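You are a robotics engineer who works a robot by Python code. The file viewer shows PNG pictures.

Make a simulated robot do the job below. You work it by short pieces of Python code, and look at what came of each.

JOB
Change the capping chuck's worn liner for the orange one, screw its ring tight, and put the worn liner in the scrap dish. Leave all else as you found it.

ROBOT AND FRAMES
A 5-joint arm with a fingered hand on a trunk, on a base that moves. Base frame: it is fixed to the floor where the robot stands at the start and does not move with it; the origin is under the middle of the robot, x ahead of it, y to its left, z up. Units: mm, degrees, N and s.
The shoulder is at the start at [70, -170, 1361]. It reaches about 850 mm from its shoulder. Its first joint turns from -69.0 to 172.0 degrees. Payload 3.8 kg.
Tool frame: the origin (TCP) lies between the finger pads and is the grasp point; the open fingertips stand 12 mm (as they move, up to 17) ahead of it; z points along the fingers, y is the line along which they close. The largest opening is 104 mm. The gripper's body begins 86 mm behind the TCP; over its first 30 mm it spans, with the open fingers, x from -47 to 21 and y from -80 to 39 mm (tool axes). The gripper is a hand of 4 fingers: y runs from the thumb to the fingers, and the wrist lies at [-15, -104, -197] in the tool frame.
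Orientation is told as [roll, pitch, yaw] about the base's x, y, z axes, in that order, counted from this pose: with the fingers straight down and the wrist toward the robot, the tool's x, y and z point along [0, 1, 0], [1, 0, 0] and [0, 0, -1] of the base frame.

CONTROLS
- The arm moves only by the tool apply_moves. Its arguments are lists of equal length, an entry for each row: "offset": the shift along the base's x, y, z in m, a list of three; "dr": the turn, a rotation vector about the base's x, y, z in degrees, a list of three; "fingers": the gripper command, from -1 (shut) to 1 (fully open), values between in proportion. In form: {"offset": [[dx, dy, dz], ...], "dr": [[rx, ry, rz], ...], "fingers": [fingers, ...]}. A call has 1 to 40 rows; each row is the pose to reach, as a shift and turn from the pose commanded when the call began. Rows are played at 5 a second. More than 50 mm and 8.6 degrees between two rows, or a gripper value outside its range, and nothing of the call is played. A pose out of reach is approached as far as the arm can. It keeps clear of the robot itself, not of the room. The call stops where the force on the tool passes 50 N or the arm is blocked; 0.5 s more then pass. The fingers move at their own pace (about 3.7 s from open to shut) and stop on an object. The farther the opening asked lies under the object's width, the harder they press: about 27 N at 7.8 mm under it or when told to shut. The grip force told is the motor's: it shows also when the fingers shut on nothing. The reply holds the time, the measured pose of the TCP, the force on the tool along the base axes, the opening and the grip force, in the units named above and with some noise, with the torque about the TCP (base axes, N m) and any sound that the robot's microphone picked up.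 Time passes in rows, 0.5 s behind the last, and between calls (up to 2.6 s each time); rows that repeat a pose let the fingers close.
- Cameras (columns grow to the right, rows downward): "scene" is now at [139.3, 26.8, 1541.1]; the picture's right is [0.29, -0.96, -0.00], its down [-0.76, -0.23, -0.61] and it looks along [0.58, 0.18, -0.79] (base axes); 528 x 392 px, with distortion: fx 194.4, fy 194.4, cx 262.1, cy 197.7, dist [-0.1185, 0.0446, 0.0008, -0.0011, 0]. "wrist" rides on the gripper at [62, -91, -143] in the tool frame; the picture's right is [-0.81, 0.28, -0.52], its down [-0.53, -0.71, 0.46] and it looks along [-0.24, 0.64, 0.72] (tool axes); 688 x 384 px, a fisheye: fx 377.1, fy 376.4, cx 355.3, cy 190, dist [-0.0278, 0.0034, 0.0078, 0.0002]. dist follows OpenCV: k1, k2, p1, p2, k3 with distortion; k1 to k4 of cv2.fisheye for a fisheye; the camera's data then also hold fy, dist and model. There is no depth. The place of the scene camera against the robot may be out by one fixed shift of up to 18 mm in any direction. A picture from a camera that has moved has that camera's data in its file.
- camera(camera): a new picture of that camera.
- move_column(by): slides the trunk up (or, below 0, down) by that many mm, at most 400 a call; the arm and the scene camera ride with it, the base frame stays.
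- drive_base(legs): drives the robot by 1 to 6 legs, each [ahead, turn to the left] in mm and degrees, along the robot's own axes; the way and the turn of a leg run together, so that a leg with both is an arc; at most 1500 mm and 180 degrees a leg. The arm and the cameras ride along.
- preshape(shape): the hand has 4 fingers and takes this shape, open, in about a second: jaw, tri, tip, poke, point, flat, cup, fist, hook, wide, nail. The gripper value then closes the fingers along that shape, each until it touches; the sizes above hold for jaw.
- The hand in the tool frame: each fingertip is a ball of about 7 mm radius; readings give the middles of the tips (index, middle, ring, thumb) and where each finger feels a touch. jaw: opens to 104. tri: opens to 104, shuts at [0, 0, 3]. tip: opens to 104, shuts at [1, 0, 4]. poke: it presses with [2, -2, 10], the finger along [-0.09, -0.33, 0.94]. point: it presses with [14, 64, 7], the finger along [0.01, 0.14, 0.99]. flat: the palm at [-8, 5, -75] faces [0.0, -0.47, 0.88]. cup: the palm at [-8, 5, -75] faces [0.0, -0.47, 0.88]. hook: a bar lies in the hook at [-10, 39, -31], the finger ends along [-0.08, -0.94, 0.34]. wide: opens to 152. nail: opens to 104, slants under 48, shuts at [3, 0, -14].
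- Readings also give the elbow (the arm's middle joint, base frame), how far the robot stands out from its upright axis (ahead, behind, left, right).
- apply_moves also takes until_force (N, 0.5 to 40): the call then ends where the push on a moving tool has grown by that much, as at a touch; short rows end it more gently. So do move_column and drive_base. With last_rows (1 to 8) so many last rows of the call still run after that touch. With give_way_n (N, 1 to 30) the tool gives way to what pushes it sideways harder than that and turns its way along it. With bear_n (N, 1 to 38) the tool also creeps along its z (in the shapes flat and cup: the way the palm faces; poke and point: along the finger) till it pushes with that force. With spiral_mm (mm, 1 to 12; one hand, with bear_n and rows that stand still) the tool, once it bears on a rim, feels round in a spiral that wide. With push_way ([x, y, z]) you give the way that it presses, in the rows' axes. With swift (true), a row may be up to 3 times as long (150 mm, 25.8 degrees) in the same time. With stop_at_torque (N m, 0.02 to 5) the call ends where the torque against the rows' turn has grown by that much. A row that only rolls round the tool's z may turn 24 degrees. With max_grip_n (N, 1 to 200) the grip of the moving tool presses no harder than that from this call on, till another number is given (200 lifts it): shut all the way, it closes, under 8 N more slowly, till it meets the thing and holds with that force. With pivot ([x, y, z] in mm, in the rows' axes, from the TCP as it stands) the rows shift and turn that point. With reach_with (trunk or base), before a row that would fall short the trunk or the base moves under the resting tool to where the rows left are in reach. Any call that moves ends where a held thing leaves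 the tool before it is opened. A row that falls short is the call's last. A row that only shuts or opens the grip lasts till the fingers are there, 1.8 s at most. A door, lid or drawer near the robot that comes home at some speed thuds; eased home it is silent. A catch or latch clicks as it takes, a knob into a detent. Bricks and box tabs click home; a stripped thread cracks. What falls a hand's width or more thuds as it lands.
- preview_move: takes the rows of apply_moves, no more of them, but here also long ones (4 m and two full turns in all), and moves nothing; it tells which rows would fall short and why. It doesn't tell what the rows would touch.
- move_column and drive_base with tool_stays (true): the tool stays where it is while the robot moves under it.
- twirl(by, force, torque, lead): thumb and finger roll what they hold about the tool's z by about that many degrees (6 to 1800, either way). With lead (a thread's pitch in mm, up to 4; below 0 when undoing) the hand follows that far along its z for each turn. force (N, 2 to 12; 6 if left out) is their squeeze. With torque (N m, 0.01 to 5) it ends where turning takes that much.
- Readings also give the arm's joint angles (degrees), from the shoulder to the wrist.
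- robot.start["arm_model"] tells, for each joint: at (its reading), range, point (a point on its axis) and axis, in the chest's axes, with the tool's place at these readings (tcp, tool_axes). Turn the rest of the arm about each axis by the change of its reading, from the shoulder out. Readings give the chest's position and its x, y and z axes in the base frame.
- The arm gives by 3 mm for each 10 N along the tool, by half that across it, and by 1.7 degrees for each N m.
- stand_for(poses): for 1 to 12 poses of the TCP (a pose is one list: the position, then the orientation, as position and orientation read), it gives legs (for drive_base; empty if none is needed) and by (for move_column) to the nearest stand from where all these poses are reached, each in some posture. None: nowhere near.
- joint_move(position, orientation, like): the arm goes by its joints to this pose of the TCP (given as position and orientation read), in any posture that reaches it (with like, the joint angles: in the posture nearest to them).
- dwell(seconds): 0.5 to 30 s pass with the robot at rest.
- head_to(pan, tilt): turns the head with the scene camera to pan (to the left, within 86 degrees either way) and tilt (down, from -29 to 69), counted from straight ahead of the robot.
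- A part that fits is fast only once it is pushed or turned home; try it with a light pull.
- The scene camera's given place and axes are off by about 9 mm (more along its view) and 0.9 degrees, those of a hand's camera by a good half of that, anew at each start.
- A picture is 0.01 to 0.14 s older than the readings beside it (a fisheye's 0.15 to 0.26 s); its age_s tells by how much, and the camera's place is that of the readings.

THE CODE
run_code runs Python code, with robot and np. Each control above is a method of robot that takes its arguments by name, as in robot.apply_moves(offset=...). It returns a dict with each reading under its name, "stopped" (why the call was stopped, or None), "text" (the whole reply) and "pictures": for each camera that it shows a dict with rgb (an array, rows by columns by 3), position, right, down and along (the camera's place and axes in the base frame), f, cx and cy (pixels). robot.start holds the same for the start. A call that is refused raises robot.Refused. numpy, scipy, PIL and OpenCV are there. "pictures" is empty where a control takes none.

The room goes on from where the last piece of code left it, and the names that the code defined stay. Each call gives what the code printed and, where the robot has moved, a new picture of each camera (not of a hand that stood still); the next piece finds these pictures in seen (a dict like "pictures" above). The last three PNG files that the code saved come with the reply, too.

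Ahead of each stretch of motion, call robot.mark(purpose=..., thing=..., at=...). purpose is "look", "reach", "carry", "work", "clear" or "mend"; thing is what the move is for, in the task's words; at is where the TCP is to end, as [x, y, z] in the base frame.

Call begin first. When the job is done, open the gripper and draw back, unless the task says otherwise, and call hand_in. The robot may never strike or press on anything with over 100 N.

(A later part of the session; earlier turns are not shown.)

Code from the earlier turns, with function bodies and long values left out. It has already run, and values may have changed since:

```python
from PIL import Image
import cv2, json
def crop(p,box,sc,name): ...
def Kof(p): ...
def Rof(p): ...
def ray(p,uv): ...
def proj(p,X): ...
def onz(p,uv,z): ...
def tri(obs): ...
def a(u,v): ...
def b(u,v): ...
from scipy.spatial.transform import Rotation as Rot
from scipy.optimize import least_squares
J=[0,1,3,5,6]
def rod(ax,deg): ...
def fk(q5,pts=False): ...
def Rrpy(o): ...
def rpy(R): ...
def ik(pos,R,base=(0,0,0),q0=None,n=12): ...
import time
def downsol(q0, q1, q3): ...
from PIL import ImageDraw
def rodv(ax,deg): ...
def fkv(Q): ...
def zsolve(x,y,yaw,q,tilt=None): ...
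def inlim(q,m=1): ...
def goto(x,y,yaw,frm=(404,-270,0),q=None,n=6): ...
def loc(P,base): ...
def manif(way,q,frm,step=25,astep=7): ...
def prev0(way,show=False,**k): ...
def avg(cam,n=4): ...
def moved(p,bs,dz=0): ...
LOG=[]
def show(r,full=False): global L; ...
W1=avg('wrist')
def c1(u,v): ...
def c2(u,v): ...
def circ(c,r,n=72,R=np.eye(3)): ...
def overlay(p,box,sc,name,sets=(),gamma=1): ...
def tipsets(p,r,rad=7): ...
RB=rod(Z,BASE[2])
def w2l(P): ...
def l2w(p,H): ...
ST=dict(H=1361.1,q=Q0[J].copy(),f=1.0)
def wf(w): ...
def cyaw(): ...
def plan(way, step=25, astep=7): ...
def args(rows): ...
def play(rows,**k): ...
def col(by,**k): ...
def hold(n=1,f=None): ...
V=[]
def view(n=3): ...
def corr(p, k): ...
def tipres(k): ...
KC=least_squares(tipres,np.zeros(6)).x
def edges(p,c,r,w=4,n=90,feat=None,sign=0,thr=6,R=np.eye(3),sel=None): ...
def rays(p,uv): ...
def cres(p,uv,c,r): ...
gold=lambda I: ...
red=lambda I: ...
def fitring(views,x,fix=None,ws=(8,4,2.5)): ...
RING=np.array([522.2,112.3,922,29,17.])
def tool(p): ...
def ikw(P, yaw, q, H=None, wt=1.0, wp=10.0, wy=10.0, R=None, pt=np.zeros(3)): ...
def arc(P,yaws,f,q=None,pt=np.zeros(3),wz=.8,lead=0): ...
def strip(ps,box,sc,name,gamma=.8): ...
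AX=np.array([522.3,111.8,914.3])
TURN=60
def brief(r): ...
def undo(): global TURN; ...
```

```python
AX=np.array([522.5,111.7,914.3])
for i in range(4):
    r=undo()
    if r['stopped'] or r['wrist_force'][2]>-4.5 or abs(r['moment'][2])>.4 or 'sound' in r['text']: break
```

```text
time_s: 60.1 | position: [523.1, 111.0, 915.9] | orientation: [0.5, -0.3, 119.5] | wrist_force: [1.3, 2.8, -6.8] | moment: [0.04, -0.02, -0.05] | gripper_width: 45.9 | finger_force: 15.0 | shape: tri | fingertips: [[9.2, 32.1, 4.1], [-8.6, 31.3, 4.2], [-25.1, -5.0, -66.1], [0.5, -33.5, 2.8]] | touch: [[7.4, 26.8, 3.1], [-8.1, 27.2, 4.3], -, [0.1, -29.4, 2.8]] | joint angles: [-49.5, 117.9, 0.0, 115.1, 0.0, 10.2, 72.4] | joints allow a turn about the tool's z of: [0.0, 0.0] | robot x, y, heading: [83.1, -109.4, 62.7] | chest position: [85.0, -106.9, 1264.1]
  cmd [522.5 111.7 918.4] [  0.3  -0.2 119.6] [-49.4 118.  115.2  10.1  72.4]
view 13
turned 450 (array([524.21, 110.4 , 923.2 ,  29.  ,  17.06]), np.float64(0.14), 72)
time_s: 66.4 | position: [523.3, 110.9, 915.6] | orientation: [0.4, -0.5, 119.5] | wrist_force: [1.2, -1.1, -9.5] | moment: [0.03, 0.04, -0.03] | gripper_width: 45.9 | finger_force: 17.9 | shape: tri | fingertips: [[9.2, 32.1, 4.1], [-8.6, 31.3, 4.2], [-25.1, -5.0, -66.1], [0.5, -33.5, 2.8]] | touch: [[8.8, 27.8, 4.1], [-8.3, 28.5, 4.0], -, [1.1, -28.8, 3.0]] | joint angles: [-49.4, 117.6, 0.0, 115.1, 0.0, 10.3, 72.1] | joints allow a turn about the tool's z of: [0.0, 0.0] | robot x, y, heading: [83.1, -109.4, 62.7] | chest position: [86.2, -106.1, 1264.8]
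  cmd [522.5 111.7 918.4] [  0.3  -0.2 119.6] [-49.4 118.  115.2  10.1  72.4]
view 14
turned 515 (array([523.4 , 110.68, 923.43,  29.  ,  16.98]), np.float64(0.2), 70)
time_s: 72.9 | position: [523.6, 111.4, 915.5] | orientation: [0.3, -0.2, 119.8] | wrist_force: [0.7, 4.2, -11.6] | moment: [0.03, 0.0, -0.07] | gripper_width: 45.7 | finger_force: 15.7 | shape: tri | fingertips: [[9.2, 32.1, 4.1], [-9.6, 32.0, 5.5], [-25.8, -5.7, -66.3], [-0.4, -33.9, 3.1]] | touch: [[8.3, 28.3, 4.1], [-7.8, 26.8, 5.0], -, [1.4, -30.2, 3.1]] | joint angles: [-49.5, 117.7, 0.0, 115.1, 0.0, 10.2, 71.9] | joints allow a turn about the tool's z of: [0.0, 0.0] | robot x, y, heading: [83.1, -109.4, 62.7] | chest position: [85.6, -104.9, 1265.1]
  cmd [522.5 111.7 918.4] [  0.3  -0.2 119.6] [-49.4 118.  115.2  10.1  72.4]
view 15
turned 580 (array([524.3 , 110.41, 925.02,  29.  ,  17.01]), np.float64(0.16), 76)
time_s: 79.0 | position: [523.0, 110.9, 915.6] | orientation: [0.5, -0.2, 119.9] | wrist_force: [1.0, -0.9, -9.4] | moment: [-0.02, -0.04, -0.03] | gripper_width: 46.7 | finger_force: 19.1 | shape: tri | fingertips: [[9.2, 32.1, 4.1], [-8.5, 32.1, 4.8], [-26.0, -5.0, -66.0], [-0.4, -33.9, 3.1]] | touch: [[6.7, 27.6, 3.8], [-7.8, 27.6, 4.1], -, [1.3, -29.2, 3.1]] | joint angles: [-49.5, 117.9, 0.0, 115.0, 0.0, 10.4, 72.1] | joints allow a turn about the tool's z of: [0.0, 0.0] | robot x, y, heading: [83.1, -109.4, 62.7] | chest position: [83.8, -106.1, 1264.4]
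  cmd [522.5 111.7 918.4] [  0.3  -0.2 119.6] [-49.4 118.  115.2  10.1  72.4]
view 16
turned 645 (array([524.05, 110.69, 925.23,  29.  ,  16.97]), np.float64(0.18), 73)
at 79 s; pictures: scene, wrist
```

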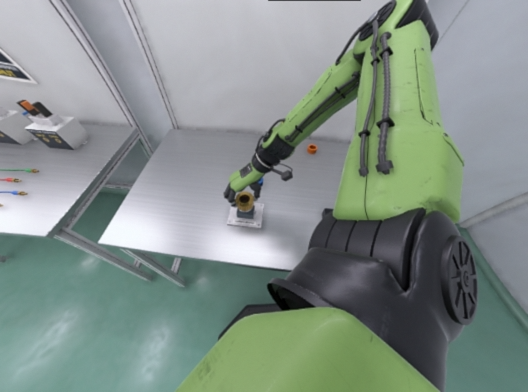

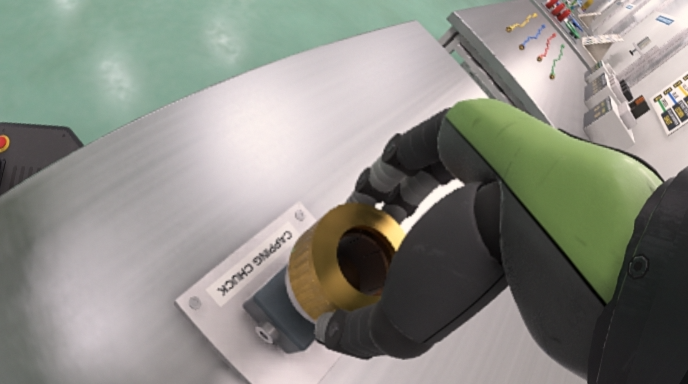

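```python
for i in range(4):
    r=undo()
    if r['stopped'] or r['wrist_force'][2]>-4.5 or abs(r['moment'][2])>.4 or 'sound' in r['text']: break
```

```text
time_s: 85.7 | position: [523.0, 110.6, 915.5] | orientation: [0.5, -0.3, 119.5] | wrist_force: [-0.3, -0.2, -7.6] | moment: [-0.01, -0.03, -0.04] | gripper_width: 46.6 | finger_force: 18.9 | shape: tri | fingertips: [[9.2, 32.1, 4.1], [-8.9, 33.0, 4.2], [-26.0, -5.0, -66.0], [1.0, -34.2, 2.6]] | touch: [[7.7, 28.3, 4.0], [-7.4, 28.2, 4.2], -, [0.7, -28.9, 2.7]] | joint angles: [-49.5, 117.9, 0.0, 115.1, 0.0, 10.1, 72.4] | joints allow a turn about the tool's z of: [0.0, 0.0] | robot x, y, heading: [83.1, -109.4, 62.7] | chest position: [83.6, -106.4, 1264.3]
  cmd [522.5 111.7 918.4] [  0.3  -0.2 119.6] [-49.4 118.  115.2  10.1  72.4]
view 17
turned 710 (array([523.09, 109.62, 924.52,  29.  ,  16.97]), np.float64(0.21), 74)
time_s: 92.8 | position: [522.6, 109.7, 914.3] | orientation: [0.2, -0.4, 119.4] | wrist_force: [-1.7, 0.0, -7.8] | moment: [-0.01, -0.03, 0.03] | gripper_width: 46.4 | finger_force: 16.3 | shape: tri | fingertips: [[9.4, 30.7, 3.5], [-8.9, 33.0, 4.2], [-26.0, -5.0, -66.0], [0.6, -34.0, 2.5]] | touch: [[7.0, 26.9, 3.9], [-9.0, 29.1, 4.4], -, [-0.4, -29.3, 2.4]] | joint angles: [-49.5, 117.7, 0.0, 115.4, 0.0, 9.7, 72.0] | joints allow a turn about the tool's z of: [0.0, 0.0] | robot x, y, heading: [83.1, -109.4, 62.7] | chest position: [84.6, -107.9, 1264.7]
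  cmd [522.5 111.7 918.4] [  0.3  -0.2 119.6] [-49.4 118.  115.2  10.1  72.4]
view 18
turned 775 (array([523.23, 109.78, 924.6 ,  29.  ,  16.97]), np.float64(0.3), 81)
time_s: 95.0 | position: [522.4, 113.0, 911.0] | orientation: [0.3, -0.8, 103.3] | wrist_force: [-0.7, -0.2, -0.6] | moment: [-0.02, 0.03, -0.03] | gripper_width: 69.3 | finger_force: 0.1 | shape: tri | fingertips: [[8.4, 41.4, 3.8], [-7.6, 41.7, 4.1], [-25.1, -6.3, -55.8], [0.0, -42.1, 3.2]] | joint angles: [-48.7, 113.6, 0.0, 120.9, 0.0, -4.8, 81.8] | out of reach, approached as far as the arm can: row 4 (row 4: the arm can't take that pose from this posture; short by 2.0 mm and 8.0 degrees) | joints allow a turn about the tool's z of: [10.0, 0.0] | robot x, y, heading: [83.1, -109.4, 62.7] | chest position: [84.4, -108.4, 1264.8]
  cmd [522.5 111.7 918.4] [  0.3  -0.2 119.6] [-49.4 118.  115.2  10.1  72.4]
view 19
turned 840 (array([523.89, 109.26, 925.36,  29.  ,  16.94]), np.float64(0.16), 54)
at 95 s; pictures: scene, wrist
```

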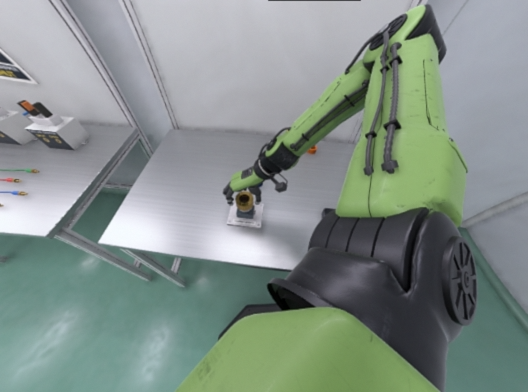

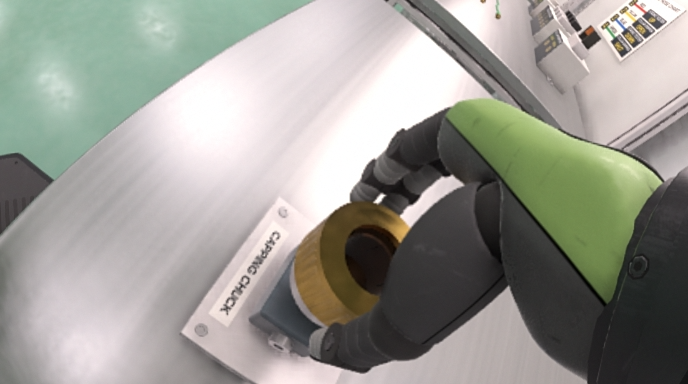

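```python
TURN=775
FT='fingertips at the last pose, as now bent (base frame)'
def tipsat(dr,n=8):
    o=[]
    for k in range(n):
        d=(k+.5)/n-.5;o.append(np.array(robot.preview_move(offset=[[d/1e3]*3],dr=[dr],fingers=[ST['f']])[FT])-d)
    return np.mean(o,0)
def cmdpos():
    t0=tipsat([0,0,0]);tz=tipsat([0,0,180]);tx=tipsat([180,0,0])
    return np.r_[((t0+tz)/2).mean(0)[:2],((t0+tx)/2).mean(0)[2]],t0
t=time.time();p,t0=cmdpos();print(p,time.time()-t)
Rk,_=Rot.align_vectors(t0-p,L['fingertips']);print(rpy(Rk.as_matrix()),L['orientation'])
q=np.array(L['joint angles'])[J];pp,RR=fk(q);print(l2w(pp,ST['H']),rpy(RB@RR),L['trunk travel left (down, up)'],L['chest axes'])
for dz in np.arange(-4,4.1,.5):
    print(dz,robot.preview_move(offset=[[0,0,dz/1e3]],dr=[[0,0,0]],fingers=[wf(68)])['text'].split('\n')[0][:130])
```

```text
[522.296875 112.578125 909.515625] 9.36195969581604
[  0.38064362  -1.10904711 103.35285132] [0.3, -0.8, 103.3]
[522.0019601  112.63512699 912.38995493] [  0.33443456  -0.72073586 103.35934974] [-717.0, 223.0] [[0.4605, 0.8877, 0.0003], [-0.8877, 0.4605, 0.0005], [0.0003, -0.0005, 1.0]]
-4.0 would fall short: row 1 (row 1: the arm can't take that pose from this posture; short by 3.0 mm and 0.0 degrees; no clear posture 
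-3.5 every row is in reach
-3.0 every row is in reach
-2.5 every row is in reach
-2.0 every row is in reach
-1.5 every row is in reach
-1.0 every row is in reach
-0.5 every row is in reach
0.0 every row is in reach
0.5 every row is in reach
1.0 every row is in reach
1.5 every row is in reach
2.0 every row is in reach
2.5 every row is in reach
3.0 every row is in reach
3.5 every row is in reach
4.0 would fall short: row 1 (row 1: the arm can't take that pose from this posture; short by 3.0 mm and 0.0 degrees; no clear posture
at 95 s; pictures: scene, wrist
```

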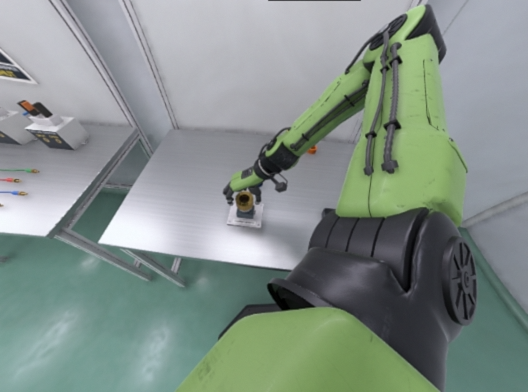

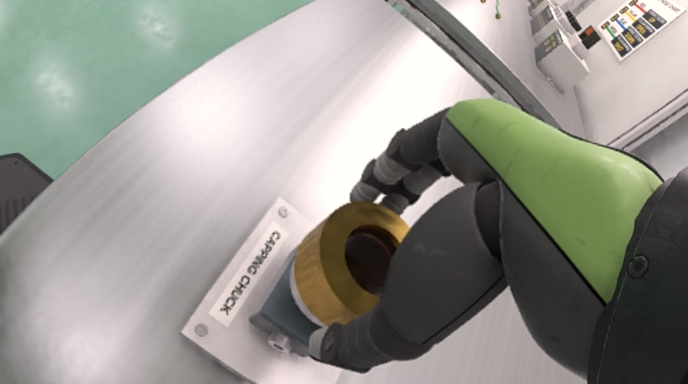

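```python
def okz(dz): return 'would fall short' not in robot.preview_move(offset=[[0,0,dz/1e3]],dr=[[0,0,0]],fingers=[ST['f']])
def zwin():
    o=[]
    for sg in(-1,1):
        lo,hi=0,12.
        for i in range(5):
            m=(lo+hi)/2
            if okz(sg*m): lo=m
            else: hi=m
        o.append(sg*(lo+hi)/2)
    return o
def cmdpos(n=3):
    t0=tipsat([0,0,0],n);tz=tipsat([0,0,180],n);tx=tipsat([180,0,0],n)
    return np.r_[((t0+tz)/2).mean(0)[:2],((t0+tx)/2).mean(0)[2]],t0
def sync(newR=False):
    p,_=cmdpos();old=ST['p'].copy(),ST['H'];ST['p']=p
    if newR: ST['R']=Rrpy(L['orientation'])
    q,z,e=zsolve(*w2l(p),0,np.array(L['joint angles'])[J],tilt=RB.T@ST['R']);w=zwin()
    ST['q']=q;ST['H']=p[2]+np.mean(w)-z
    print('  sync',(p-old[0]).round(1),p.round(1),'H',round(old[1],1),'->',round(ST['H'],1),np.round(w,1),'chest',L['chest position'][2])
def bad(r): return bool(r['stopped']) or 'out of reach' in r['text']
def play(rows,force=False,**k):
    A=args(rows);pv=robot.preview_move(**A)
    if 'would fall short' in pv and not force: raise RuntimeError(pv['would fall short'])
    r=robot.apply_moves(**A,**k);ST.update({a:rows[-1][a] for a in 'pRqf'});show(r)
    if bad(r): sync(True)
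    print('  cmd',ST['p'].round(1),rpy(ST['R']).round(1),ST['q'].round(1));return r
def show(r,full=False):
    global L
    L=r;LOG.append({k:v for k,v in r.items() if k!='pictures'})
    skip=('elbow','trunk travel','stands out','chest axes','head pan','joints allow','robot x','shape','joint angles') 
    print(r['text'] if full else ' | '.join(l for l in r['text'].split('\n') if not l.startswith(skip)))
    return r
ST['f']=wf(68);sync(True);col(7);sync()
def level(): return ST['H']-1266.5+914.3
def undo():
    global TURN
    AX[2]=level();fo,fg=wf(68),wf(42)
    back=arc(AX,list(np.linspace(cyaw(),-8,1+int(np.ceil((cyaw()+8)/8.2)))[1:]),fo)
    fw=arc(AX,list(np.linspace(-8,57,9)[1:-1]),fg,q=back[-1]['q'],lead=3)
    fw+=arc(AX+[0,0,4.5],[57],fg,q=fw[-1]['q'])
    r=play((hold(1,fo) if ST['f']<fo else [])+back+[dict(back[-1],f=fg)]+fw)
    if not bad(r): TURN+=65;sync()
    view();print('turned',TURN,fitring([V[-1]],RING+[0,0,3,0,0],fix=[3],ws=(6,4,2.5)));return r
for i in range(3):
    r=undo()
    if bad(r) or r['wrist_force'][2]>-4.5 or abs(r['moment'][2])>.4 or 'sound' in r['text']: break
```

```text
sync [-0.2  0.8 -8.9] [522.3 112.5 909.5] H 1266.5 -> 1263.8 [-3.9  3.9] chest 1264.8
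time_s: 95.7 | position: [522.4, 112.3, 917.3] | orientation: [0.3, -0.7, 103.5] | wrist_force: [0.2, 0.2, 0.7] | moment: [-0.01, -0.01, -0.04] | gripper_width: 69.3 | finger_force: 0.2 | fingertips: [[8.4, 41.4, 3.8], [-7.6, 41.7, 4.1], [-25.1, -6.3, -55.8], [0.0, -42.1, 3.2]] | chest position: [83.4, -106.4, 1270.9]
  cmd [522.3 112.5 916.5] 1270.8 [-724.0, 216.0]
  sync [ 0.  -0.3  0.2] [522.3 112.2 916.7] H 1270.8 -> 1271.3 [-3.9  3.9] chest 1270.9
time_s: 100.2 | position: [523.6, 110.7, 920.3] | orientation: [0.5, -0.3, 119.8] | wrist_force: [0.2, 2.4, -10.0] | moment: [0.03, -0.01, -0.03] | gripper_width: 45.7 | finger_force: 15.7 | fingertips: [[9.5, 32.3, 4.5], [-9.1, 33.5, 3.6], [-25.8, -4.0, -65.9], [1.1, -32.7, 3.5]] | touch: [[6.1, 28.0, 4.5], [-8.8, 28.8, 4.8], -, [-0.8, -29.4, 3.7]] | chest position: [83.7, -105.5, 1270.4]
  cmd [522.5 111.7 923.3] [  0.3  -0.2 119.6] [-49.4 118.  115.2  10.1  72.4]
  sync [ 0.  -0.2 -0. ] [522.5 111.5 923.2] H 1271.3 -> 1270.8 [-5.1  3.6] chest 1270.4
view 20
turned 840 (array([523.79, 110.14, 924.72,  29.  ,  16.97]), np.float64(0.17), 86)
time_s: 106.9 | position: [523.4, 111.5, 919.8] | orientation: [0.5, -0.1, 119.6] | wrist_force: [-1.1, 4.9, -9.6] | moment: [0.0, -0.02, 0.0] | gripper_width: 46.8 | finger_force: 18.7 | fingertips: [[9.5, 32.3, 4.5], [-9.1, 33.5, 3.6], [-25.8, -4.0, -65.9], [-0.4, -32.8, 2.0]] | touch: [[6.7, 28.4, 4.2], [-7.6, 29.1, 4.5], -, [-0.9, -29.5, 2.9]] | chest position: [85.9, -106.5, 1271.1]
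  cmd [522.5 111.7 922.7] [  0.3  -0.2 119.6] [-49.4 118.  115.2  10.1  72.4]
  sync [0.  0.1 0. ] [522.5 111.8 922.7] H 1270.8 -> 1271.8 [-3.2  5.4] chest 1271.1
view 21
turned 905 (array([525.05, 110.23, 925.99,  29.  ,  17.04]), np.float64(0.24), 79)
time_s: 113.2 | position: [522.3, 110.8, 921.5] | orientation: [0.7, -0.4, 119.5] | wrist_force: [-0.7, 0.5, -8.8] | moment: [0.02, 0.03, -0.04] | gripper_width: 46.1 | finger_force: 16.2 | fingertips: [[9.5, 32.3, 4.5], [-9.1, 33.5, 3.6], [-25.6, -4.7, -66.2], [1.2, -34.5, 3.0]] | touch: [[7.8, 27.2, 4.2], [-9.0, 28.0, 4.6], -, [0.7, -29.4, 2.4]] | chest position: [84.2, -107.2, 1270.6]
  cmd [522.5 111.7 923.7] [  0.3  -0.2 119.6] [-49.4 118.  115.2  10.1  72.4]
  sync [ 0.1  0.  -0. ] [522.6 111.7 923.7] H 1271.8 -> 1271.6 [-4.3  3.9] chest 1270.6
view 22
turned 970 (array([523.95, 110.54, 925.08,  29.  ,  16.99]), np.float64(0.18), 79)
at 113 s; pictures: scene, wrist
```

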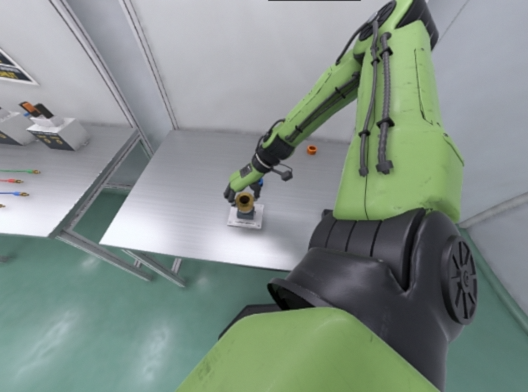

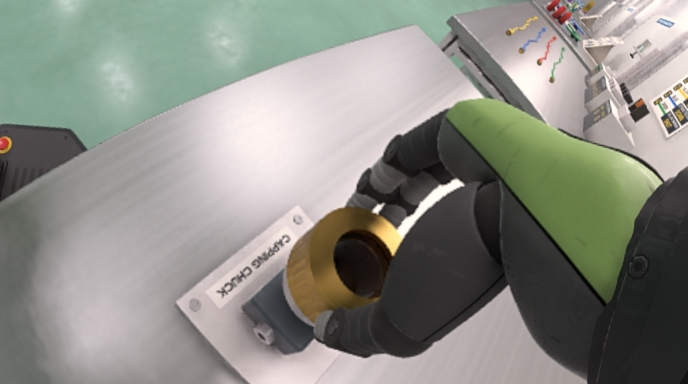

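```python
def gray(p): return cv2.cvtColor(np.asarray(p['rgb']),cv2.COLOR_RGB2GRAY)
ref=corr(V[12],KC);pts=np.float32([[195,302],[301,216],[265,330],[224,292],[285,238],[255,262]]);zs=[839,839,853,839,839,839]
X3=np.array([onz(ref,u,z) for u,z in zip(pts,zs)])
def match(p0,p1,uv,h=9,sr=12):
    g0,g1=gray(p0).astype(np.float32),gray(p1).astype(np.float32);u,v=int(uv[0]),int(uv[1])
    m=cv2.matchTemplate(g1[v-h-sr:v+h+sr+1,u-h-sr:u+h+sr+1],g0[v-h:v+h+1,u-h:u+h+1],cv2.TM_CCOEFF_NORMED);m=cv2.resize(m,None,fx=10,fy=10,interpolation=cv2.INTER_CUBIC)
    j,i=np.unravel_index(m.argmax(),m.shape);return [u+(i+.5)/10-.5-sr,v+(j+.5)/10-.5-sr]
for i,tn in zip(list(range(8,19))+[20,21,22],range(125,2000,65)):
    uv=np.array([match(V[12],V[i],u) for u in pts]);c=corr(V[i],KC)
    r=least_squares(lambda d:(proj(c,X3+d)-uv).ravel(),np.zeros(3),loss='soft_l1',f_scale=.3)
    x=fitring([V[i]],RING+[0,0,2,0,0],fix=[3],ws=(6,4,2.5))[0][:3]-r.x
    # slide along the line of sight onto the chuck's axis
    o=c['position']-r.x;d=x-o;k=((np.array([523.7,110.5])-o[:2])@d[:2])/(d[:2]@d[:2])
    print(tn,x.round(1),round((o+k*d)[2],1),r.x.round(1),np.abs(r.fun).max().round(1))
strip([V[14],V[18],V[22]],(275,190,410,335),4,'a.png',.6)
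```

```text
125 [523.7 111.2 920.4] 921.3 [-0.  -0.5  1.3] 1.3
190 [523.7 111.5 920.1] 921.3 [ 0.4 -0.7  1.4] 0.6
255 [523.8 110.7 921.6] 921.8 [-1.4  0.6  1.3] 0.2
320 [523.9 110.5 922. ] 922.0 [-0.1  0.3  0.3] 0.3
385 [524.  110.6 922.6] 922.8 [-0.  0. -0.] 0.1
450 [523.7 110.9 922.6] 923.1 [ 0.5 -0.6  0.6] 0.5
515 [523.9 110.9 922.9] 923.4 [-0.5 -0.3  0.7] 0.6
580 [523.9 110.3 923.8] 923.6 [0.4 0.1 1.2] 0.2
645 [523.6 110.8 923.8] 924.1 [ 0.4 -0.1  1.5] 1.1
710 [523.7 110.8 924.3] 924.7 [-0.7 -1.1  0.1] 0.5
775 [524.  110.3 924.5] 924.4 [-0.8 -0.6  0.1] 0.5
840 [523.6 110.6 924.6] 924.7 [ 0.2 -0.4  0. ] 0.7
905 [523.8 110.8 924.8] 925.1 [ 1.3 -0.4  1.1] 0.9
970 [523.8 110.8 925.7] 926.0 [ 0.1 -0.3 -0.5] 0.3
at 113 s; pictures: a.png
```

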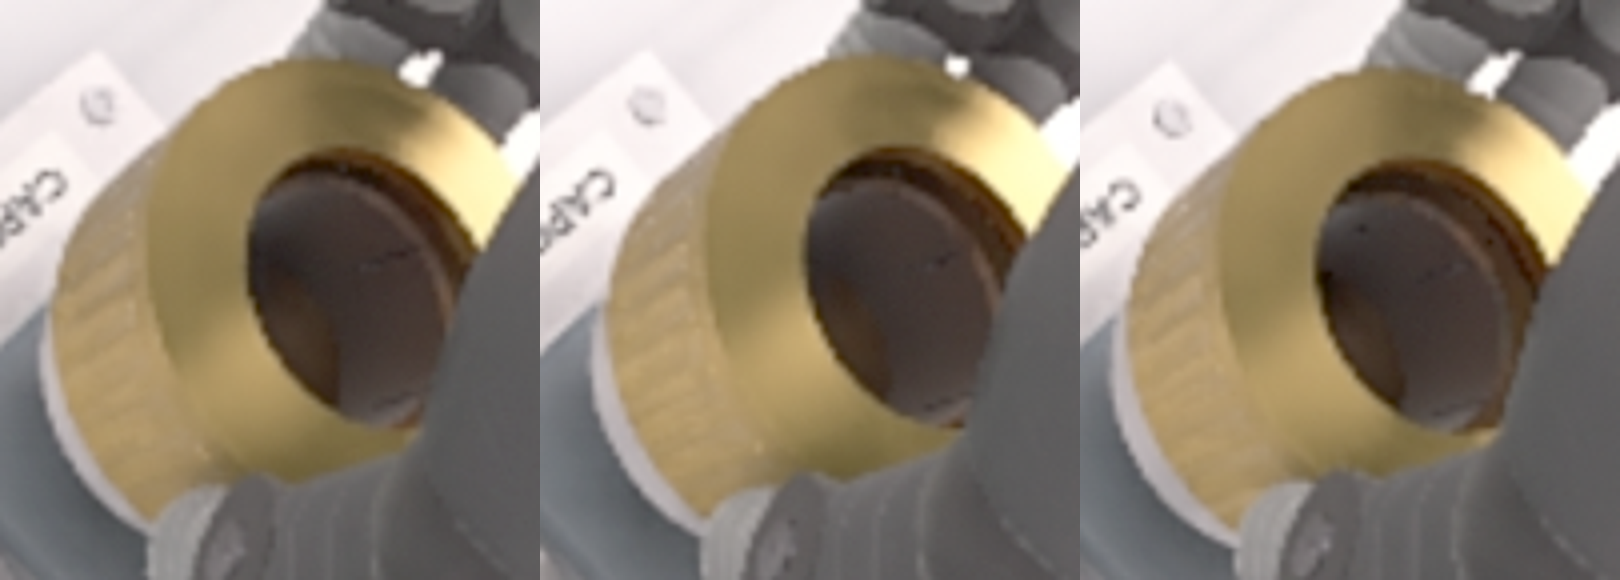

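```python
for i in range(4):
    r=undo()
    if bad(r) or r['wrist_force'][2]>-4.5 or abs(r['moment'][2])>.4 or 'sound' in r['text']: break
```

```text
time_s: 120.0 | position: [522.4, 111.2, 921.3] | orientation: [0.6, -0.3, 120.0] | wrist_force: [-2.7, 3.6, -10.8] | moment: [0.08, 0.06, -0.04] | gripper_width: 46.0 | finger_force: 16.2 | fingertips: [[9.4, 31.2, 3.8], [-8.7, 31.6, 5.3], [-25.9, -4.1, -66.0], [1.2, -34.5, 3.0]] | touch: [[8.3, 27.7, 3.9], [-7.7, 28.0, 5.0], -, [0.7, -30.2, 3.0]] | chest position: [85.4, -107.0, 1270.5]
  cmd [522.5 111.7 923.5] [  0.3  -0.2 119.6] [-49.4 118.  115.2  10.1  72.4]
  sync [ 0.  0. -0.] [522.5 111.7 923.5] H 1271.6 -> 1270.4 [-5.4  3.2] chest 1270.5
view 23
turned 1035 (array([524.46, 110.08, 926.97,  29.  ,  17.02]), np.float64(0.15), 77)
time_s: 126.3 | position: [522.0, 111.5, 921.6] | orientation: [0.6, -0.4, 119.6] | wrist_force: [-0.4, 0.1, -2.5] | moment: [0.02, 0.0, -0.01] | gripper_width: 46.0 | finger_force: 16.3 | fingertips: [[9.4, 31.2, 3.8], [-9.3, 32.2, 3.8], [-25.3, -4.0, -66.0], [-0.9, -35.3, 3.5]] | touch: [[7.8, 27.7, 3.3], [-8.2, 28.1, 4.1], -, [-1.7, -29.6, 2.9]] | chest position: [84.6, -106.9, 1272.1]
  cmd [522.5 111.7 922.4] [  0.3  -0.2 119.6] [-49.4 118.  115.2  10.1  72.4]
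  sync [0. 0. 0.] [522.5 111.8 922.4] H 1270.4 -> 1269.4 [-5.1  3.2] chest 1272.1
view 24
turned 1100 (array([524.17, 109.96, 930.87,  29.  ,  16.91]), np.float64(0.29), 81)
at 126 s; pictures: scene, wrist
```

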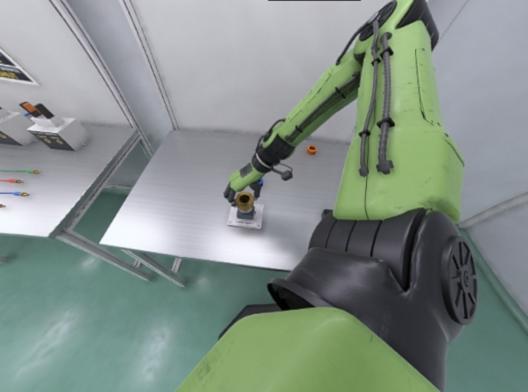

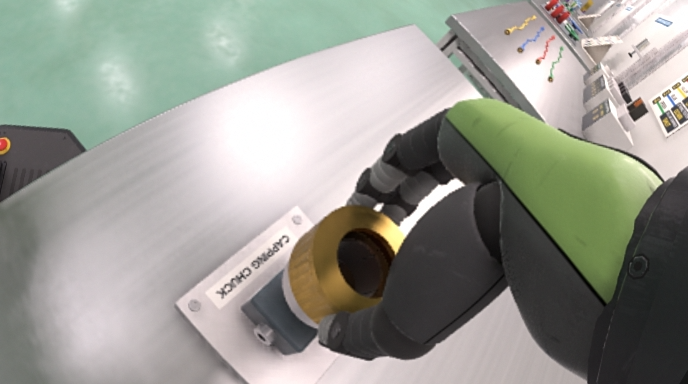

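```python
FREE=dict(p=ST['p'].copy(),R=ST['R'].copy(),H=ST['H'],v=24)
robot.mark(purpose='carry',thing="the capping chuck's ring",at=[560,-35,844])
col(90,until_force=8);view()
```

```text
time_s: 132.4 | position: [523.6, 109.7, 1011.3] | orientation: [0.7, -0.5, 119.6] | wrist_force: [-0.7, 0.8, -1.7] | moment: [0.01, 0.0, 0.0] | gripper_width: 47.0 | finger_force: 18.4 | fingertips: [[9.4, 31.2, 3.8], [-9.3, 32.2, 3.8], [-25.3, -4.0, -66.0], [-0.9, -35.3, 3.5]] | touch: [[8.1, 27.3, 4.3], [-7.8, 28.5, 4.6], -, [-1.8, -30.3, 3.1]] | chest position: [83.6, -107.0, 1360.0]
  cmd [ 522.5  111.8 1012.4] 1359.4 [-813.0, 127.0]
view 25
at 132 s; pictures: scene, wrist
```

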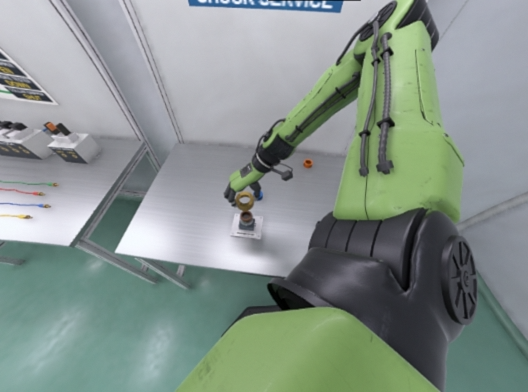

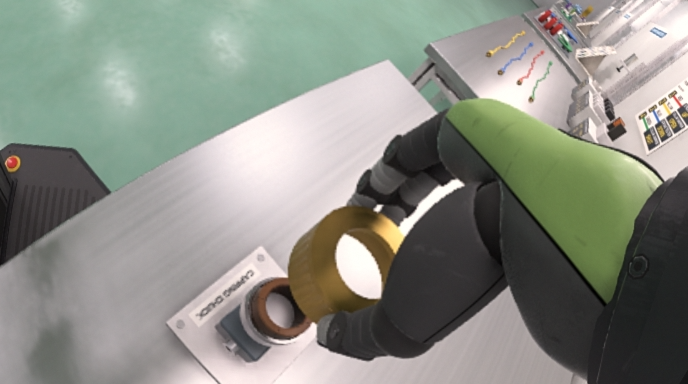

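```python
overlay(V[25],(200,250,340,375),7,'a.png',gamma=.8)
sync()
PARK=np.array([560,-35.])
rows=plan([(*PARK,45)],step=20);print([(w['p'].round(),w['q'].round()) for w in rows][::2],rows[-1]['p'])
assert rows[-1]['p'][2]>865
play(rows);view()
```

```text
sync [-0.  -0.6 -0.4] [ 522.5  111.2 1012. ] H 1359.4 -> 1360.5 [-4.3  3.9] chest 1360.0
[(array([527.,  93., 990.]), array([-52., 114., 114.,   8.,  69.])), (array([537.,  56., 954.]), array([-56., 107., 112.,   8.,  63.])), (array([546.,  20., 924.]), array([-59., 100., 109.,   9.,  58.])), (array([555., -17., 900.]), array([-61.,  93., 105.,  11.,  54.]))] [560.         -35.         889.12384757]
time_s: 134.6 | position: [560.9, -34.8, 889.8] | orientation: [0.3, -0.2, 107.8] | wrist_force: [0.3, 0.6, -1.7] | moment: [-0.01, 0.02, -0.02] | gripper_width: 47.3 | finger_force: 18.5 | fingertips: [[9.4, 31.2, 3.8], [-9.3, 32.2, 3.8], [-25.3, -4.0, -66.0], [-0.9, -35.3, 3.5]] | touch: [[7.4, 27.3, 4.1], [-8.5, 27.2, 3.7], -, [-2.1, -29.9, 3.4]] | chest position: [83.7, -106.7, 1360.3]
  cmd [560.  -35.  889.1] [  0.    0.  107.6] [-61.8  90.4 102.9  12.3  51.8]
view 26
at 135 s; pictures: scene, wrist, a.png
```

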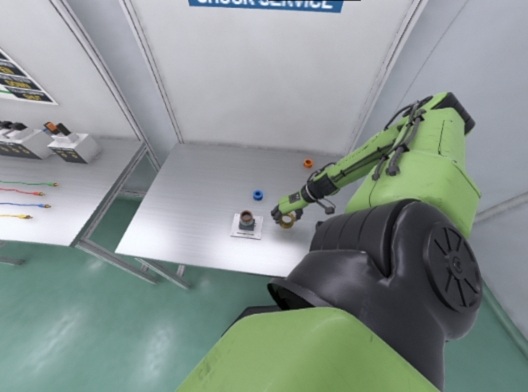

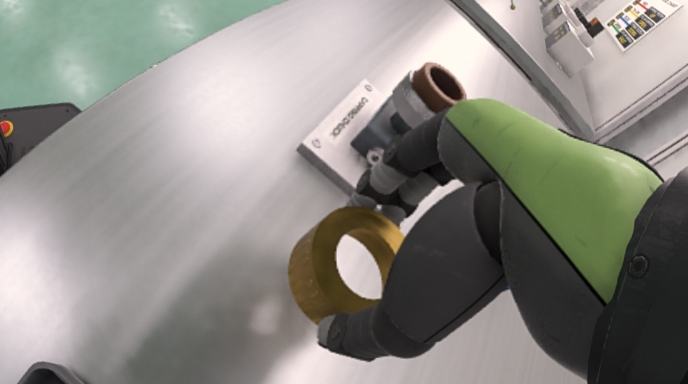

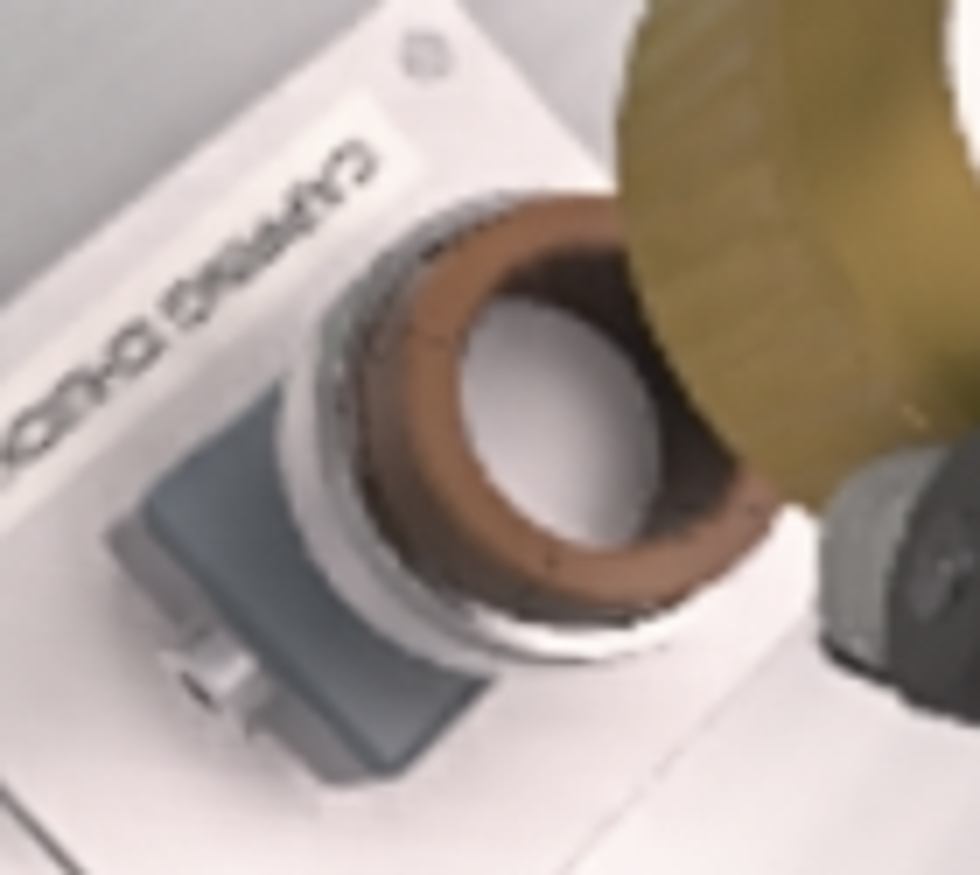

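```python
overlay(V[26],(340,45,490,185),7,'a.png',gamma=.8)
col(-54,until_force=3);sync();view()
```

```text
time_s: 138.4 | position: [559.9, -35.2, 839.4] | orientation: [0.3, -0.1, 107.8] | wrist_force: [0.3, 0.5, -1.0] | moment: [-0.03, -0.04, 0.03] | gripper_width: 47.4 | finger_force: 18.8 | fingertips: [[9.4, 31.2, 3.8], [-9.0, 31.2, 3.9], [-25.3, -4.0, -66.0], [-0.9, -35.3, 3.5]] | touch: [[7.6, 27.2, 4.0], [-7.9, 27.2, 3.8], -, [-2.3, -30.6, 2.5]] | chest position: [83.6, -107.0, 1311.0] | stopped: the force on the tool changed by as much as was asked; the commanded pose is now the measured one
  cmd [560.  -35.  838.7] 1310.1 [-762.0, 178.0]
  sync [-0.  -0.7  0.1] [560.  -35.7 838.8] H 1310.1 -> 1310.4 [-3.6  3.2] chest 1311.0
view 27
at 138 s; pictures: scene, wrist, a.png
```

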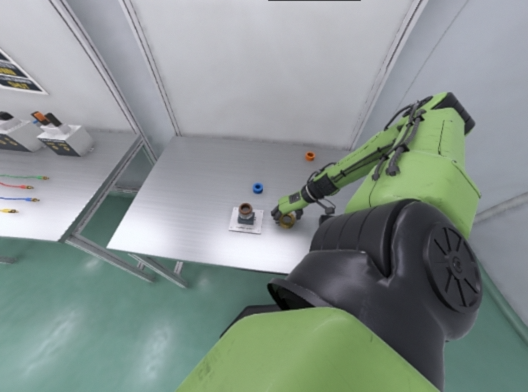

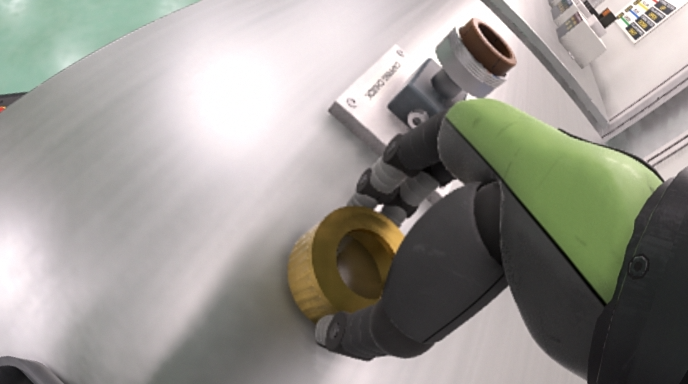

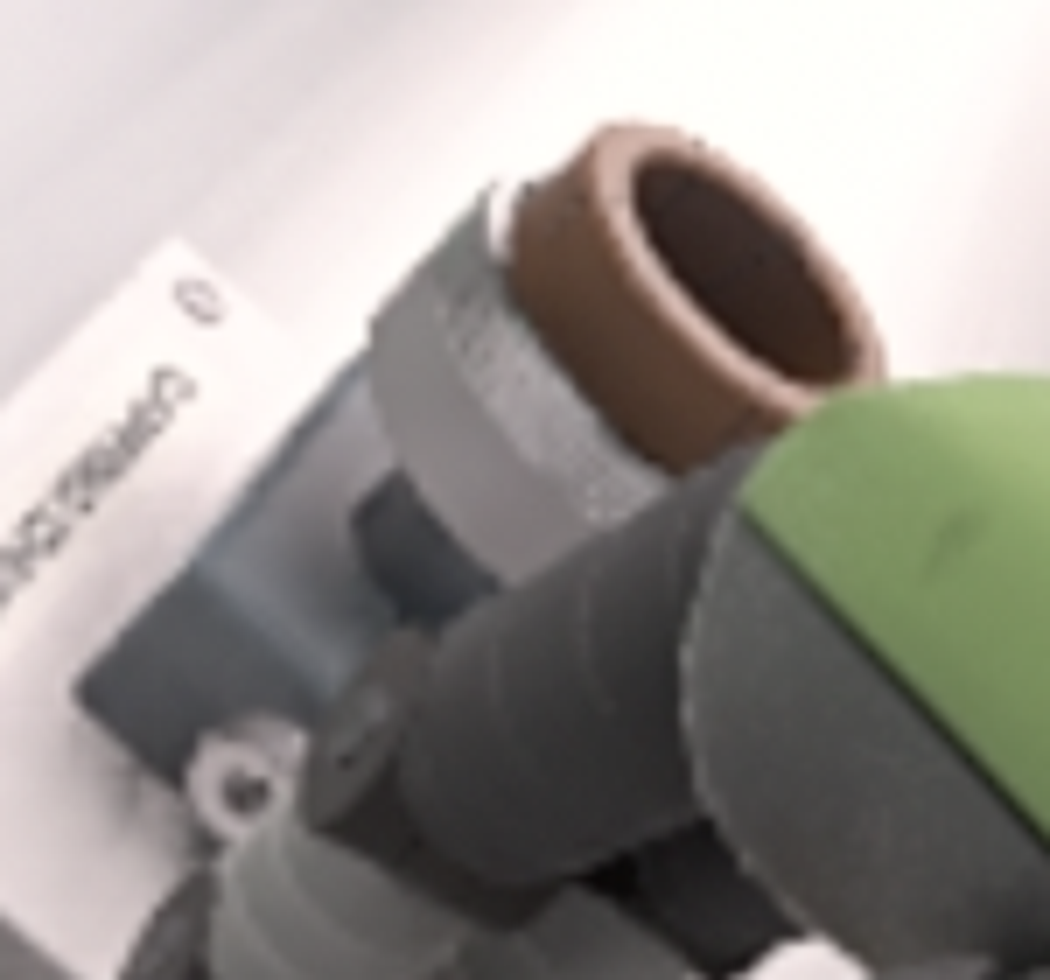

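```python
PARKED=dict(p=ST['p'].copy(),R=ST['R'].copy(),H=ST['H'])
robot.mark(purpose='clear',thing="the capping chuck's ring",at=[560,-35,896])
play(hold(1,wf(70)));view()
RP=fitring([V[-1]],[560,-36,848,29,17],fix=[3]);print(RP)
c=np.array([523.5,110.7,0])
sets=[circ(c+[0,0,917.5],20.5,48),circ(c+[0,0,904],20.5,48),circ(c+[0,0,904],25,48),circ(c+[0,0,882],25,48)]
overlay(corr(V[-1],KC),(400,0,540,130),7,'a.png',sets,gamma=.8)
overlay(corr(V[25],KC),(220,260,340,365),7,'b.png',sets,gamma=.8)
cb=onz(corr(W1,KC),c1(1123,360),852);print(cb)
overlay(corr(W1,KC),(205,170,280,245),9,'c.png',[circ(cb,20.5),circ(cb-[0,0,28],20.5)])
```

```text
time_s: 139.9 | position: [559.7, -35.2, 839.8] | orientation: [0.3, -0.1, 107.8] | wrist_force: [-0.8, 0.4, -0.1] | mean force: [0.05, -0.09, -0.13] | moment: [0.01, 0.04, -0.01] | gripper_width: 71.1 | finger_force: 0.2 | fingertips: [[7.6, 40.9, 4.2], [-9.2, 41.7, 3.7], [-25.4, -6.4, -56.1], [0.5, -43.6, 2.4]] | chest position: [83.5, -106.9, 1310.5]
  cmd [560.  -35.7 838.8] [  0.    0.  107.6] [-61.8  90.3 102.8  12.4  51.7]
view 28
(array([561.77, -35.21, 844.84,  29.  ,  17.02]), np.float64(0.2), 46)
[677.06495022 109.68330833 852.        ]
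at 140 s; pictures: scene, wrist, a.png, b.png, c.png
```

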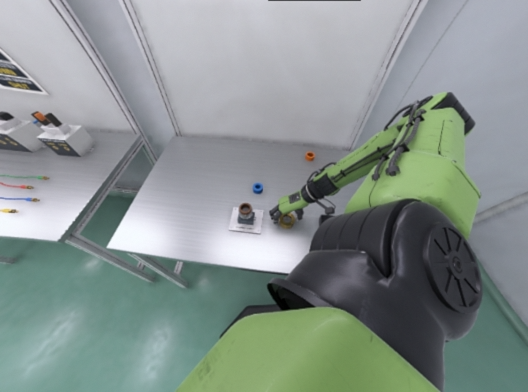

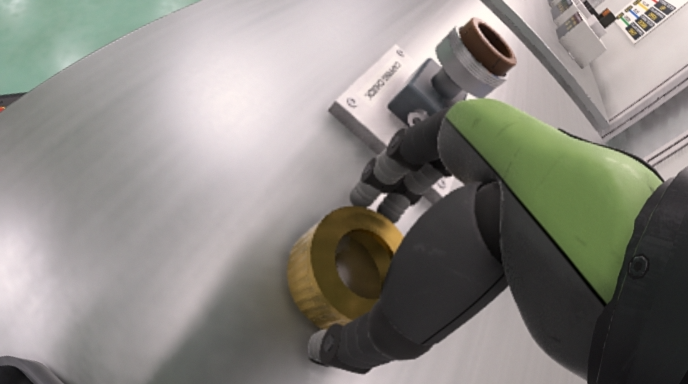

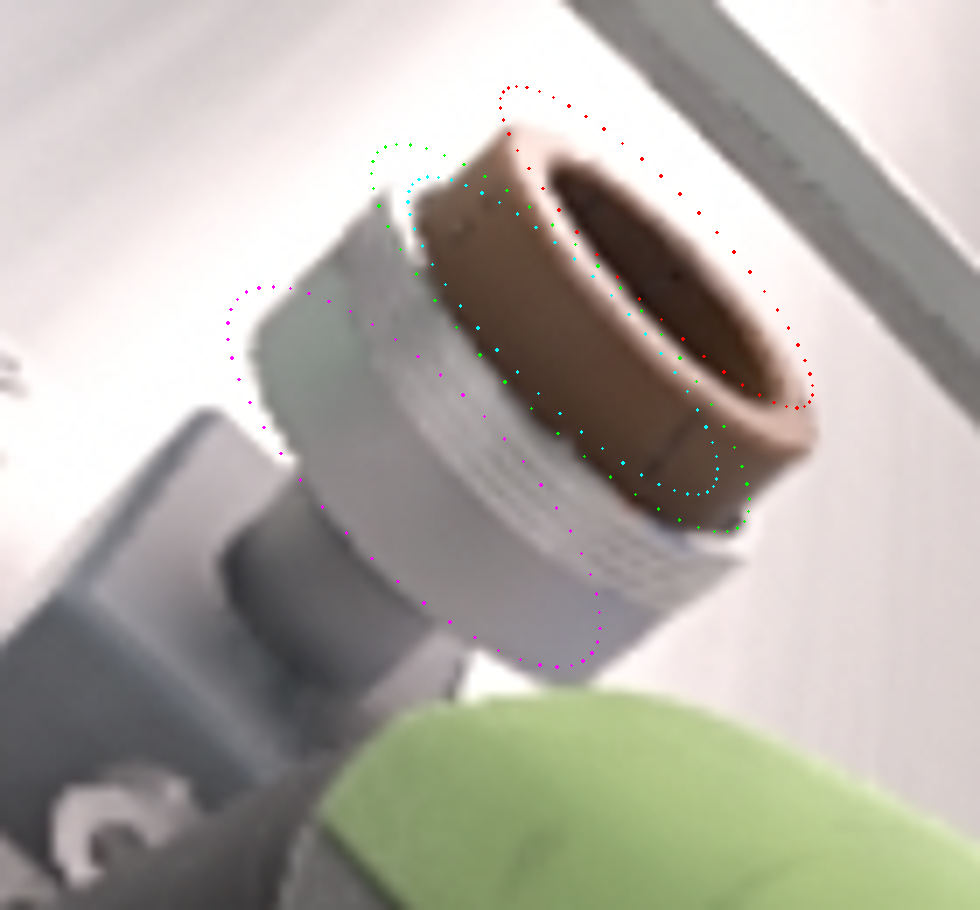

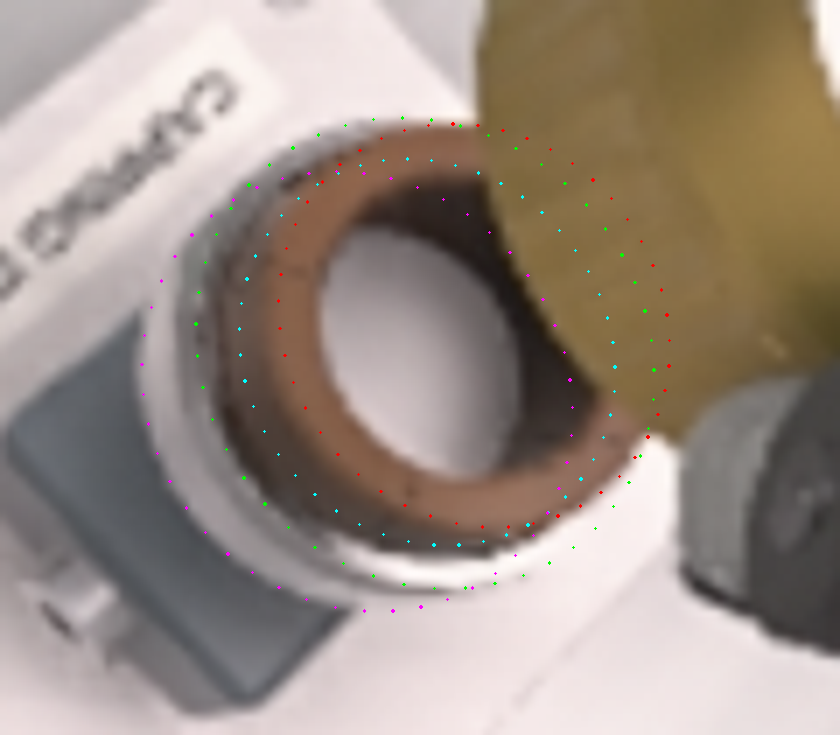

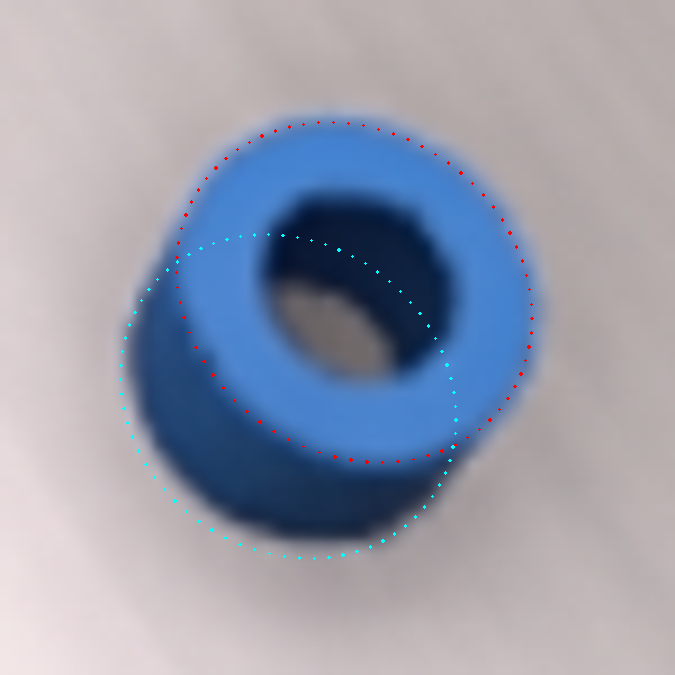

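```python
FEAT={'NL':onz(corr(V[12],KC),(301,216),836),'NR':onz(corr(V[12],KC),(195,302),836),'FL':onz(corr(V[0],KC),(288.5,284.7),836),'SS':tri([(corr(V[12],KC),(263,330)),(corr(V[28],KC),(417,120))])[0]}
FEAT['FR']=FEAT['NR']+FEAT['FL']-FEAT['NL'];print(FEAT)
OBS=[(0,'NL'),(0,'FL'),(1,'NL'),(1,'FL'),(4,'NL'),(5,'NL'),(6,'NL'),(7,'NL'),(7,'NR'),(7,'SS'),(12,'NL'),(12,'NR'),(12,'SS'),(24,'NL'),(24,'NR'),(24,'SS'),(25,'NL'),(25,'NR'),(26,'NL'),(26,'NR'),(26,'SS'),(28,'NL'),(28,'NR'),(28,'SS')]
def tiles(obs,name,h=12,sc=10):
    o=Image.new('RGB',(6*2*h*sc,((len(obs)+5)//6)*2*h*sc));d=ImageDraw.Draw(o);org=[]
    for k,(i,f) in enumerate(obs):
        u,v=proj(corr(V[i],KC),FEAT[f])[0].round().astype(int);x0,y0=(k%6)*2*h*sc,(k//6)*2*h*sc
        o.paste(Image.fromarray(V[i]['rgb']).crop((u-h,v-h,u+h,v+h)).resize((2*h*sc,2*h*sc),Image.BICUBIC),(x0,y0));d.text((x0+2,y0+2),f'{i}{f}',fill='red');org.append((u-h-x0/sc,v-h-y0/sc))
    o.save(name);return np.array(org)
ORG=tiles(OBS,'a.png')
```

```text
{'NL': array([475.79506986, 152.85098645, 836.        ]), 'NR': array([490.60242326,  54.1545073 , 836.        ]), 'FL': array([553.97923385, 169.6072573 , 836.        ]), 'SS': array([528.1,  77.8, 844.9]), 'FR': array([568.78658725,  70.91077815, 836.        ])}
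at 140 s; pictures: a.png
```

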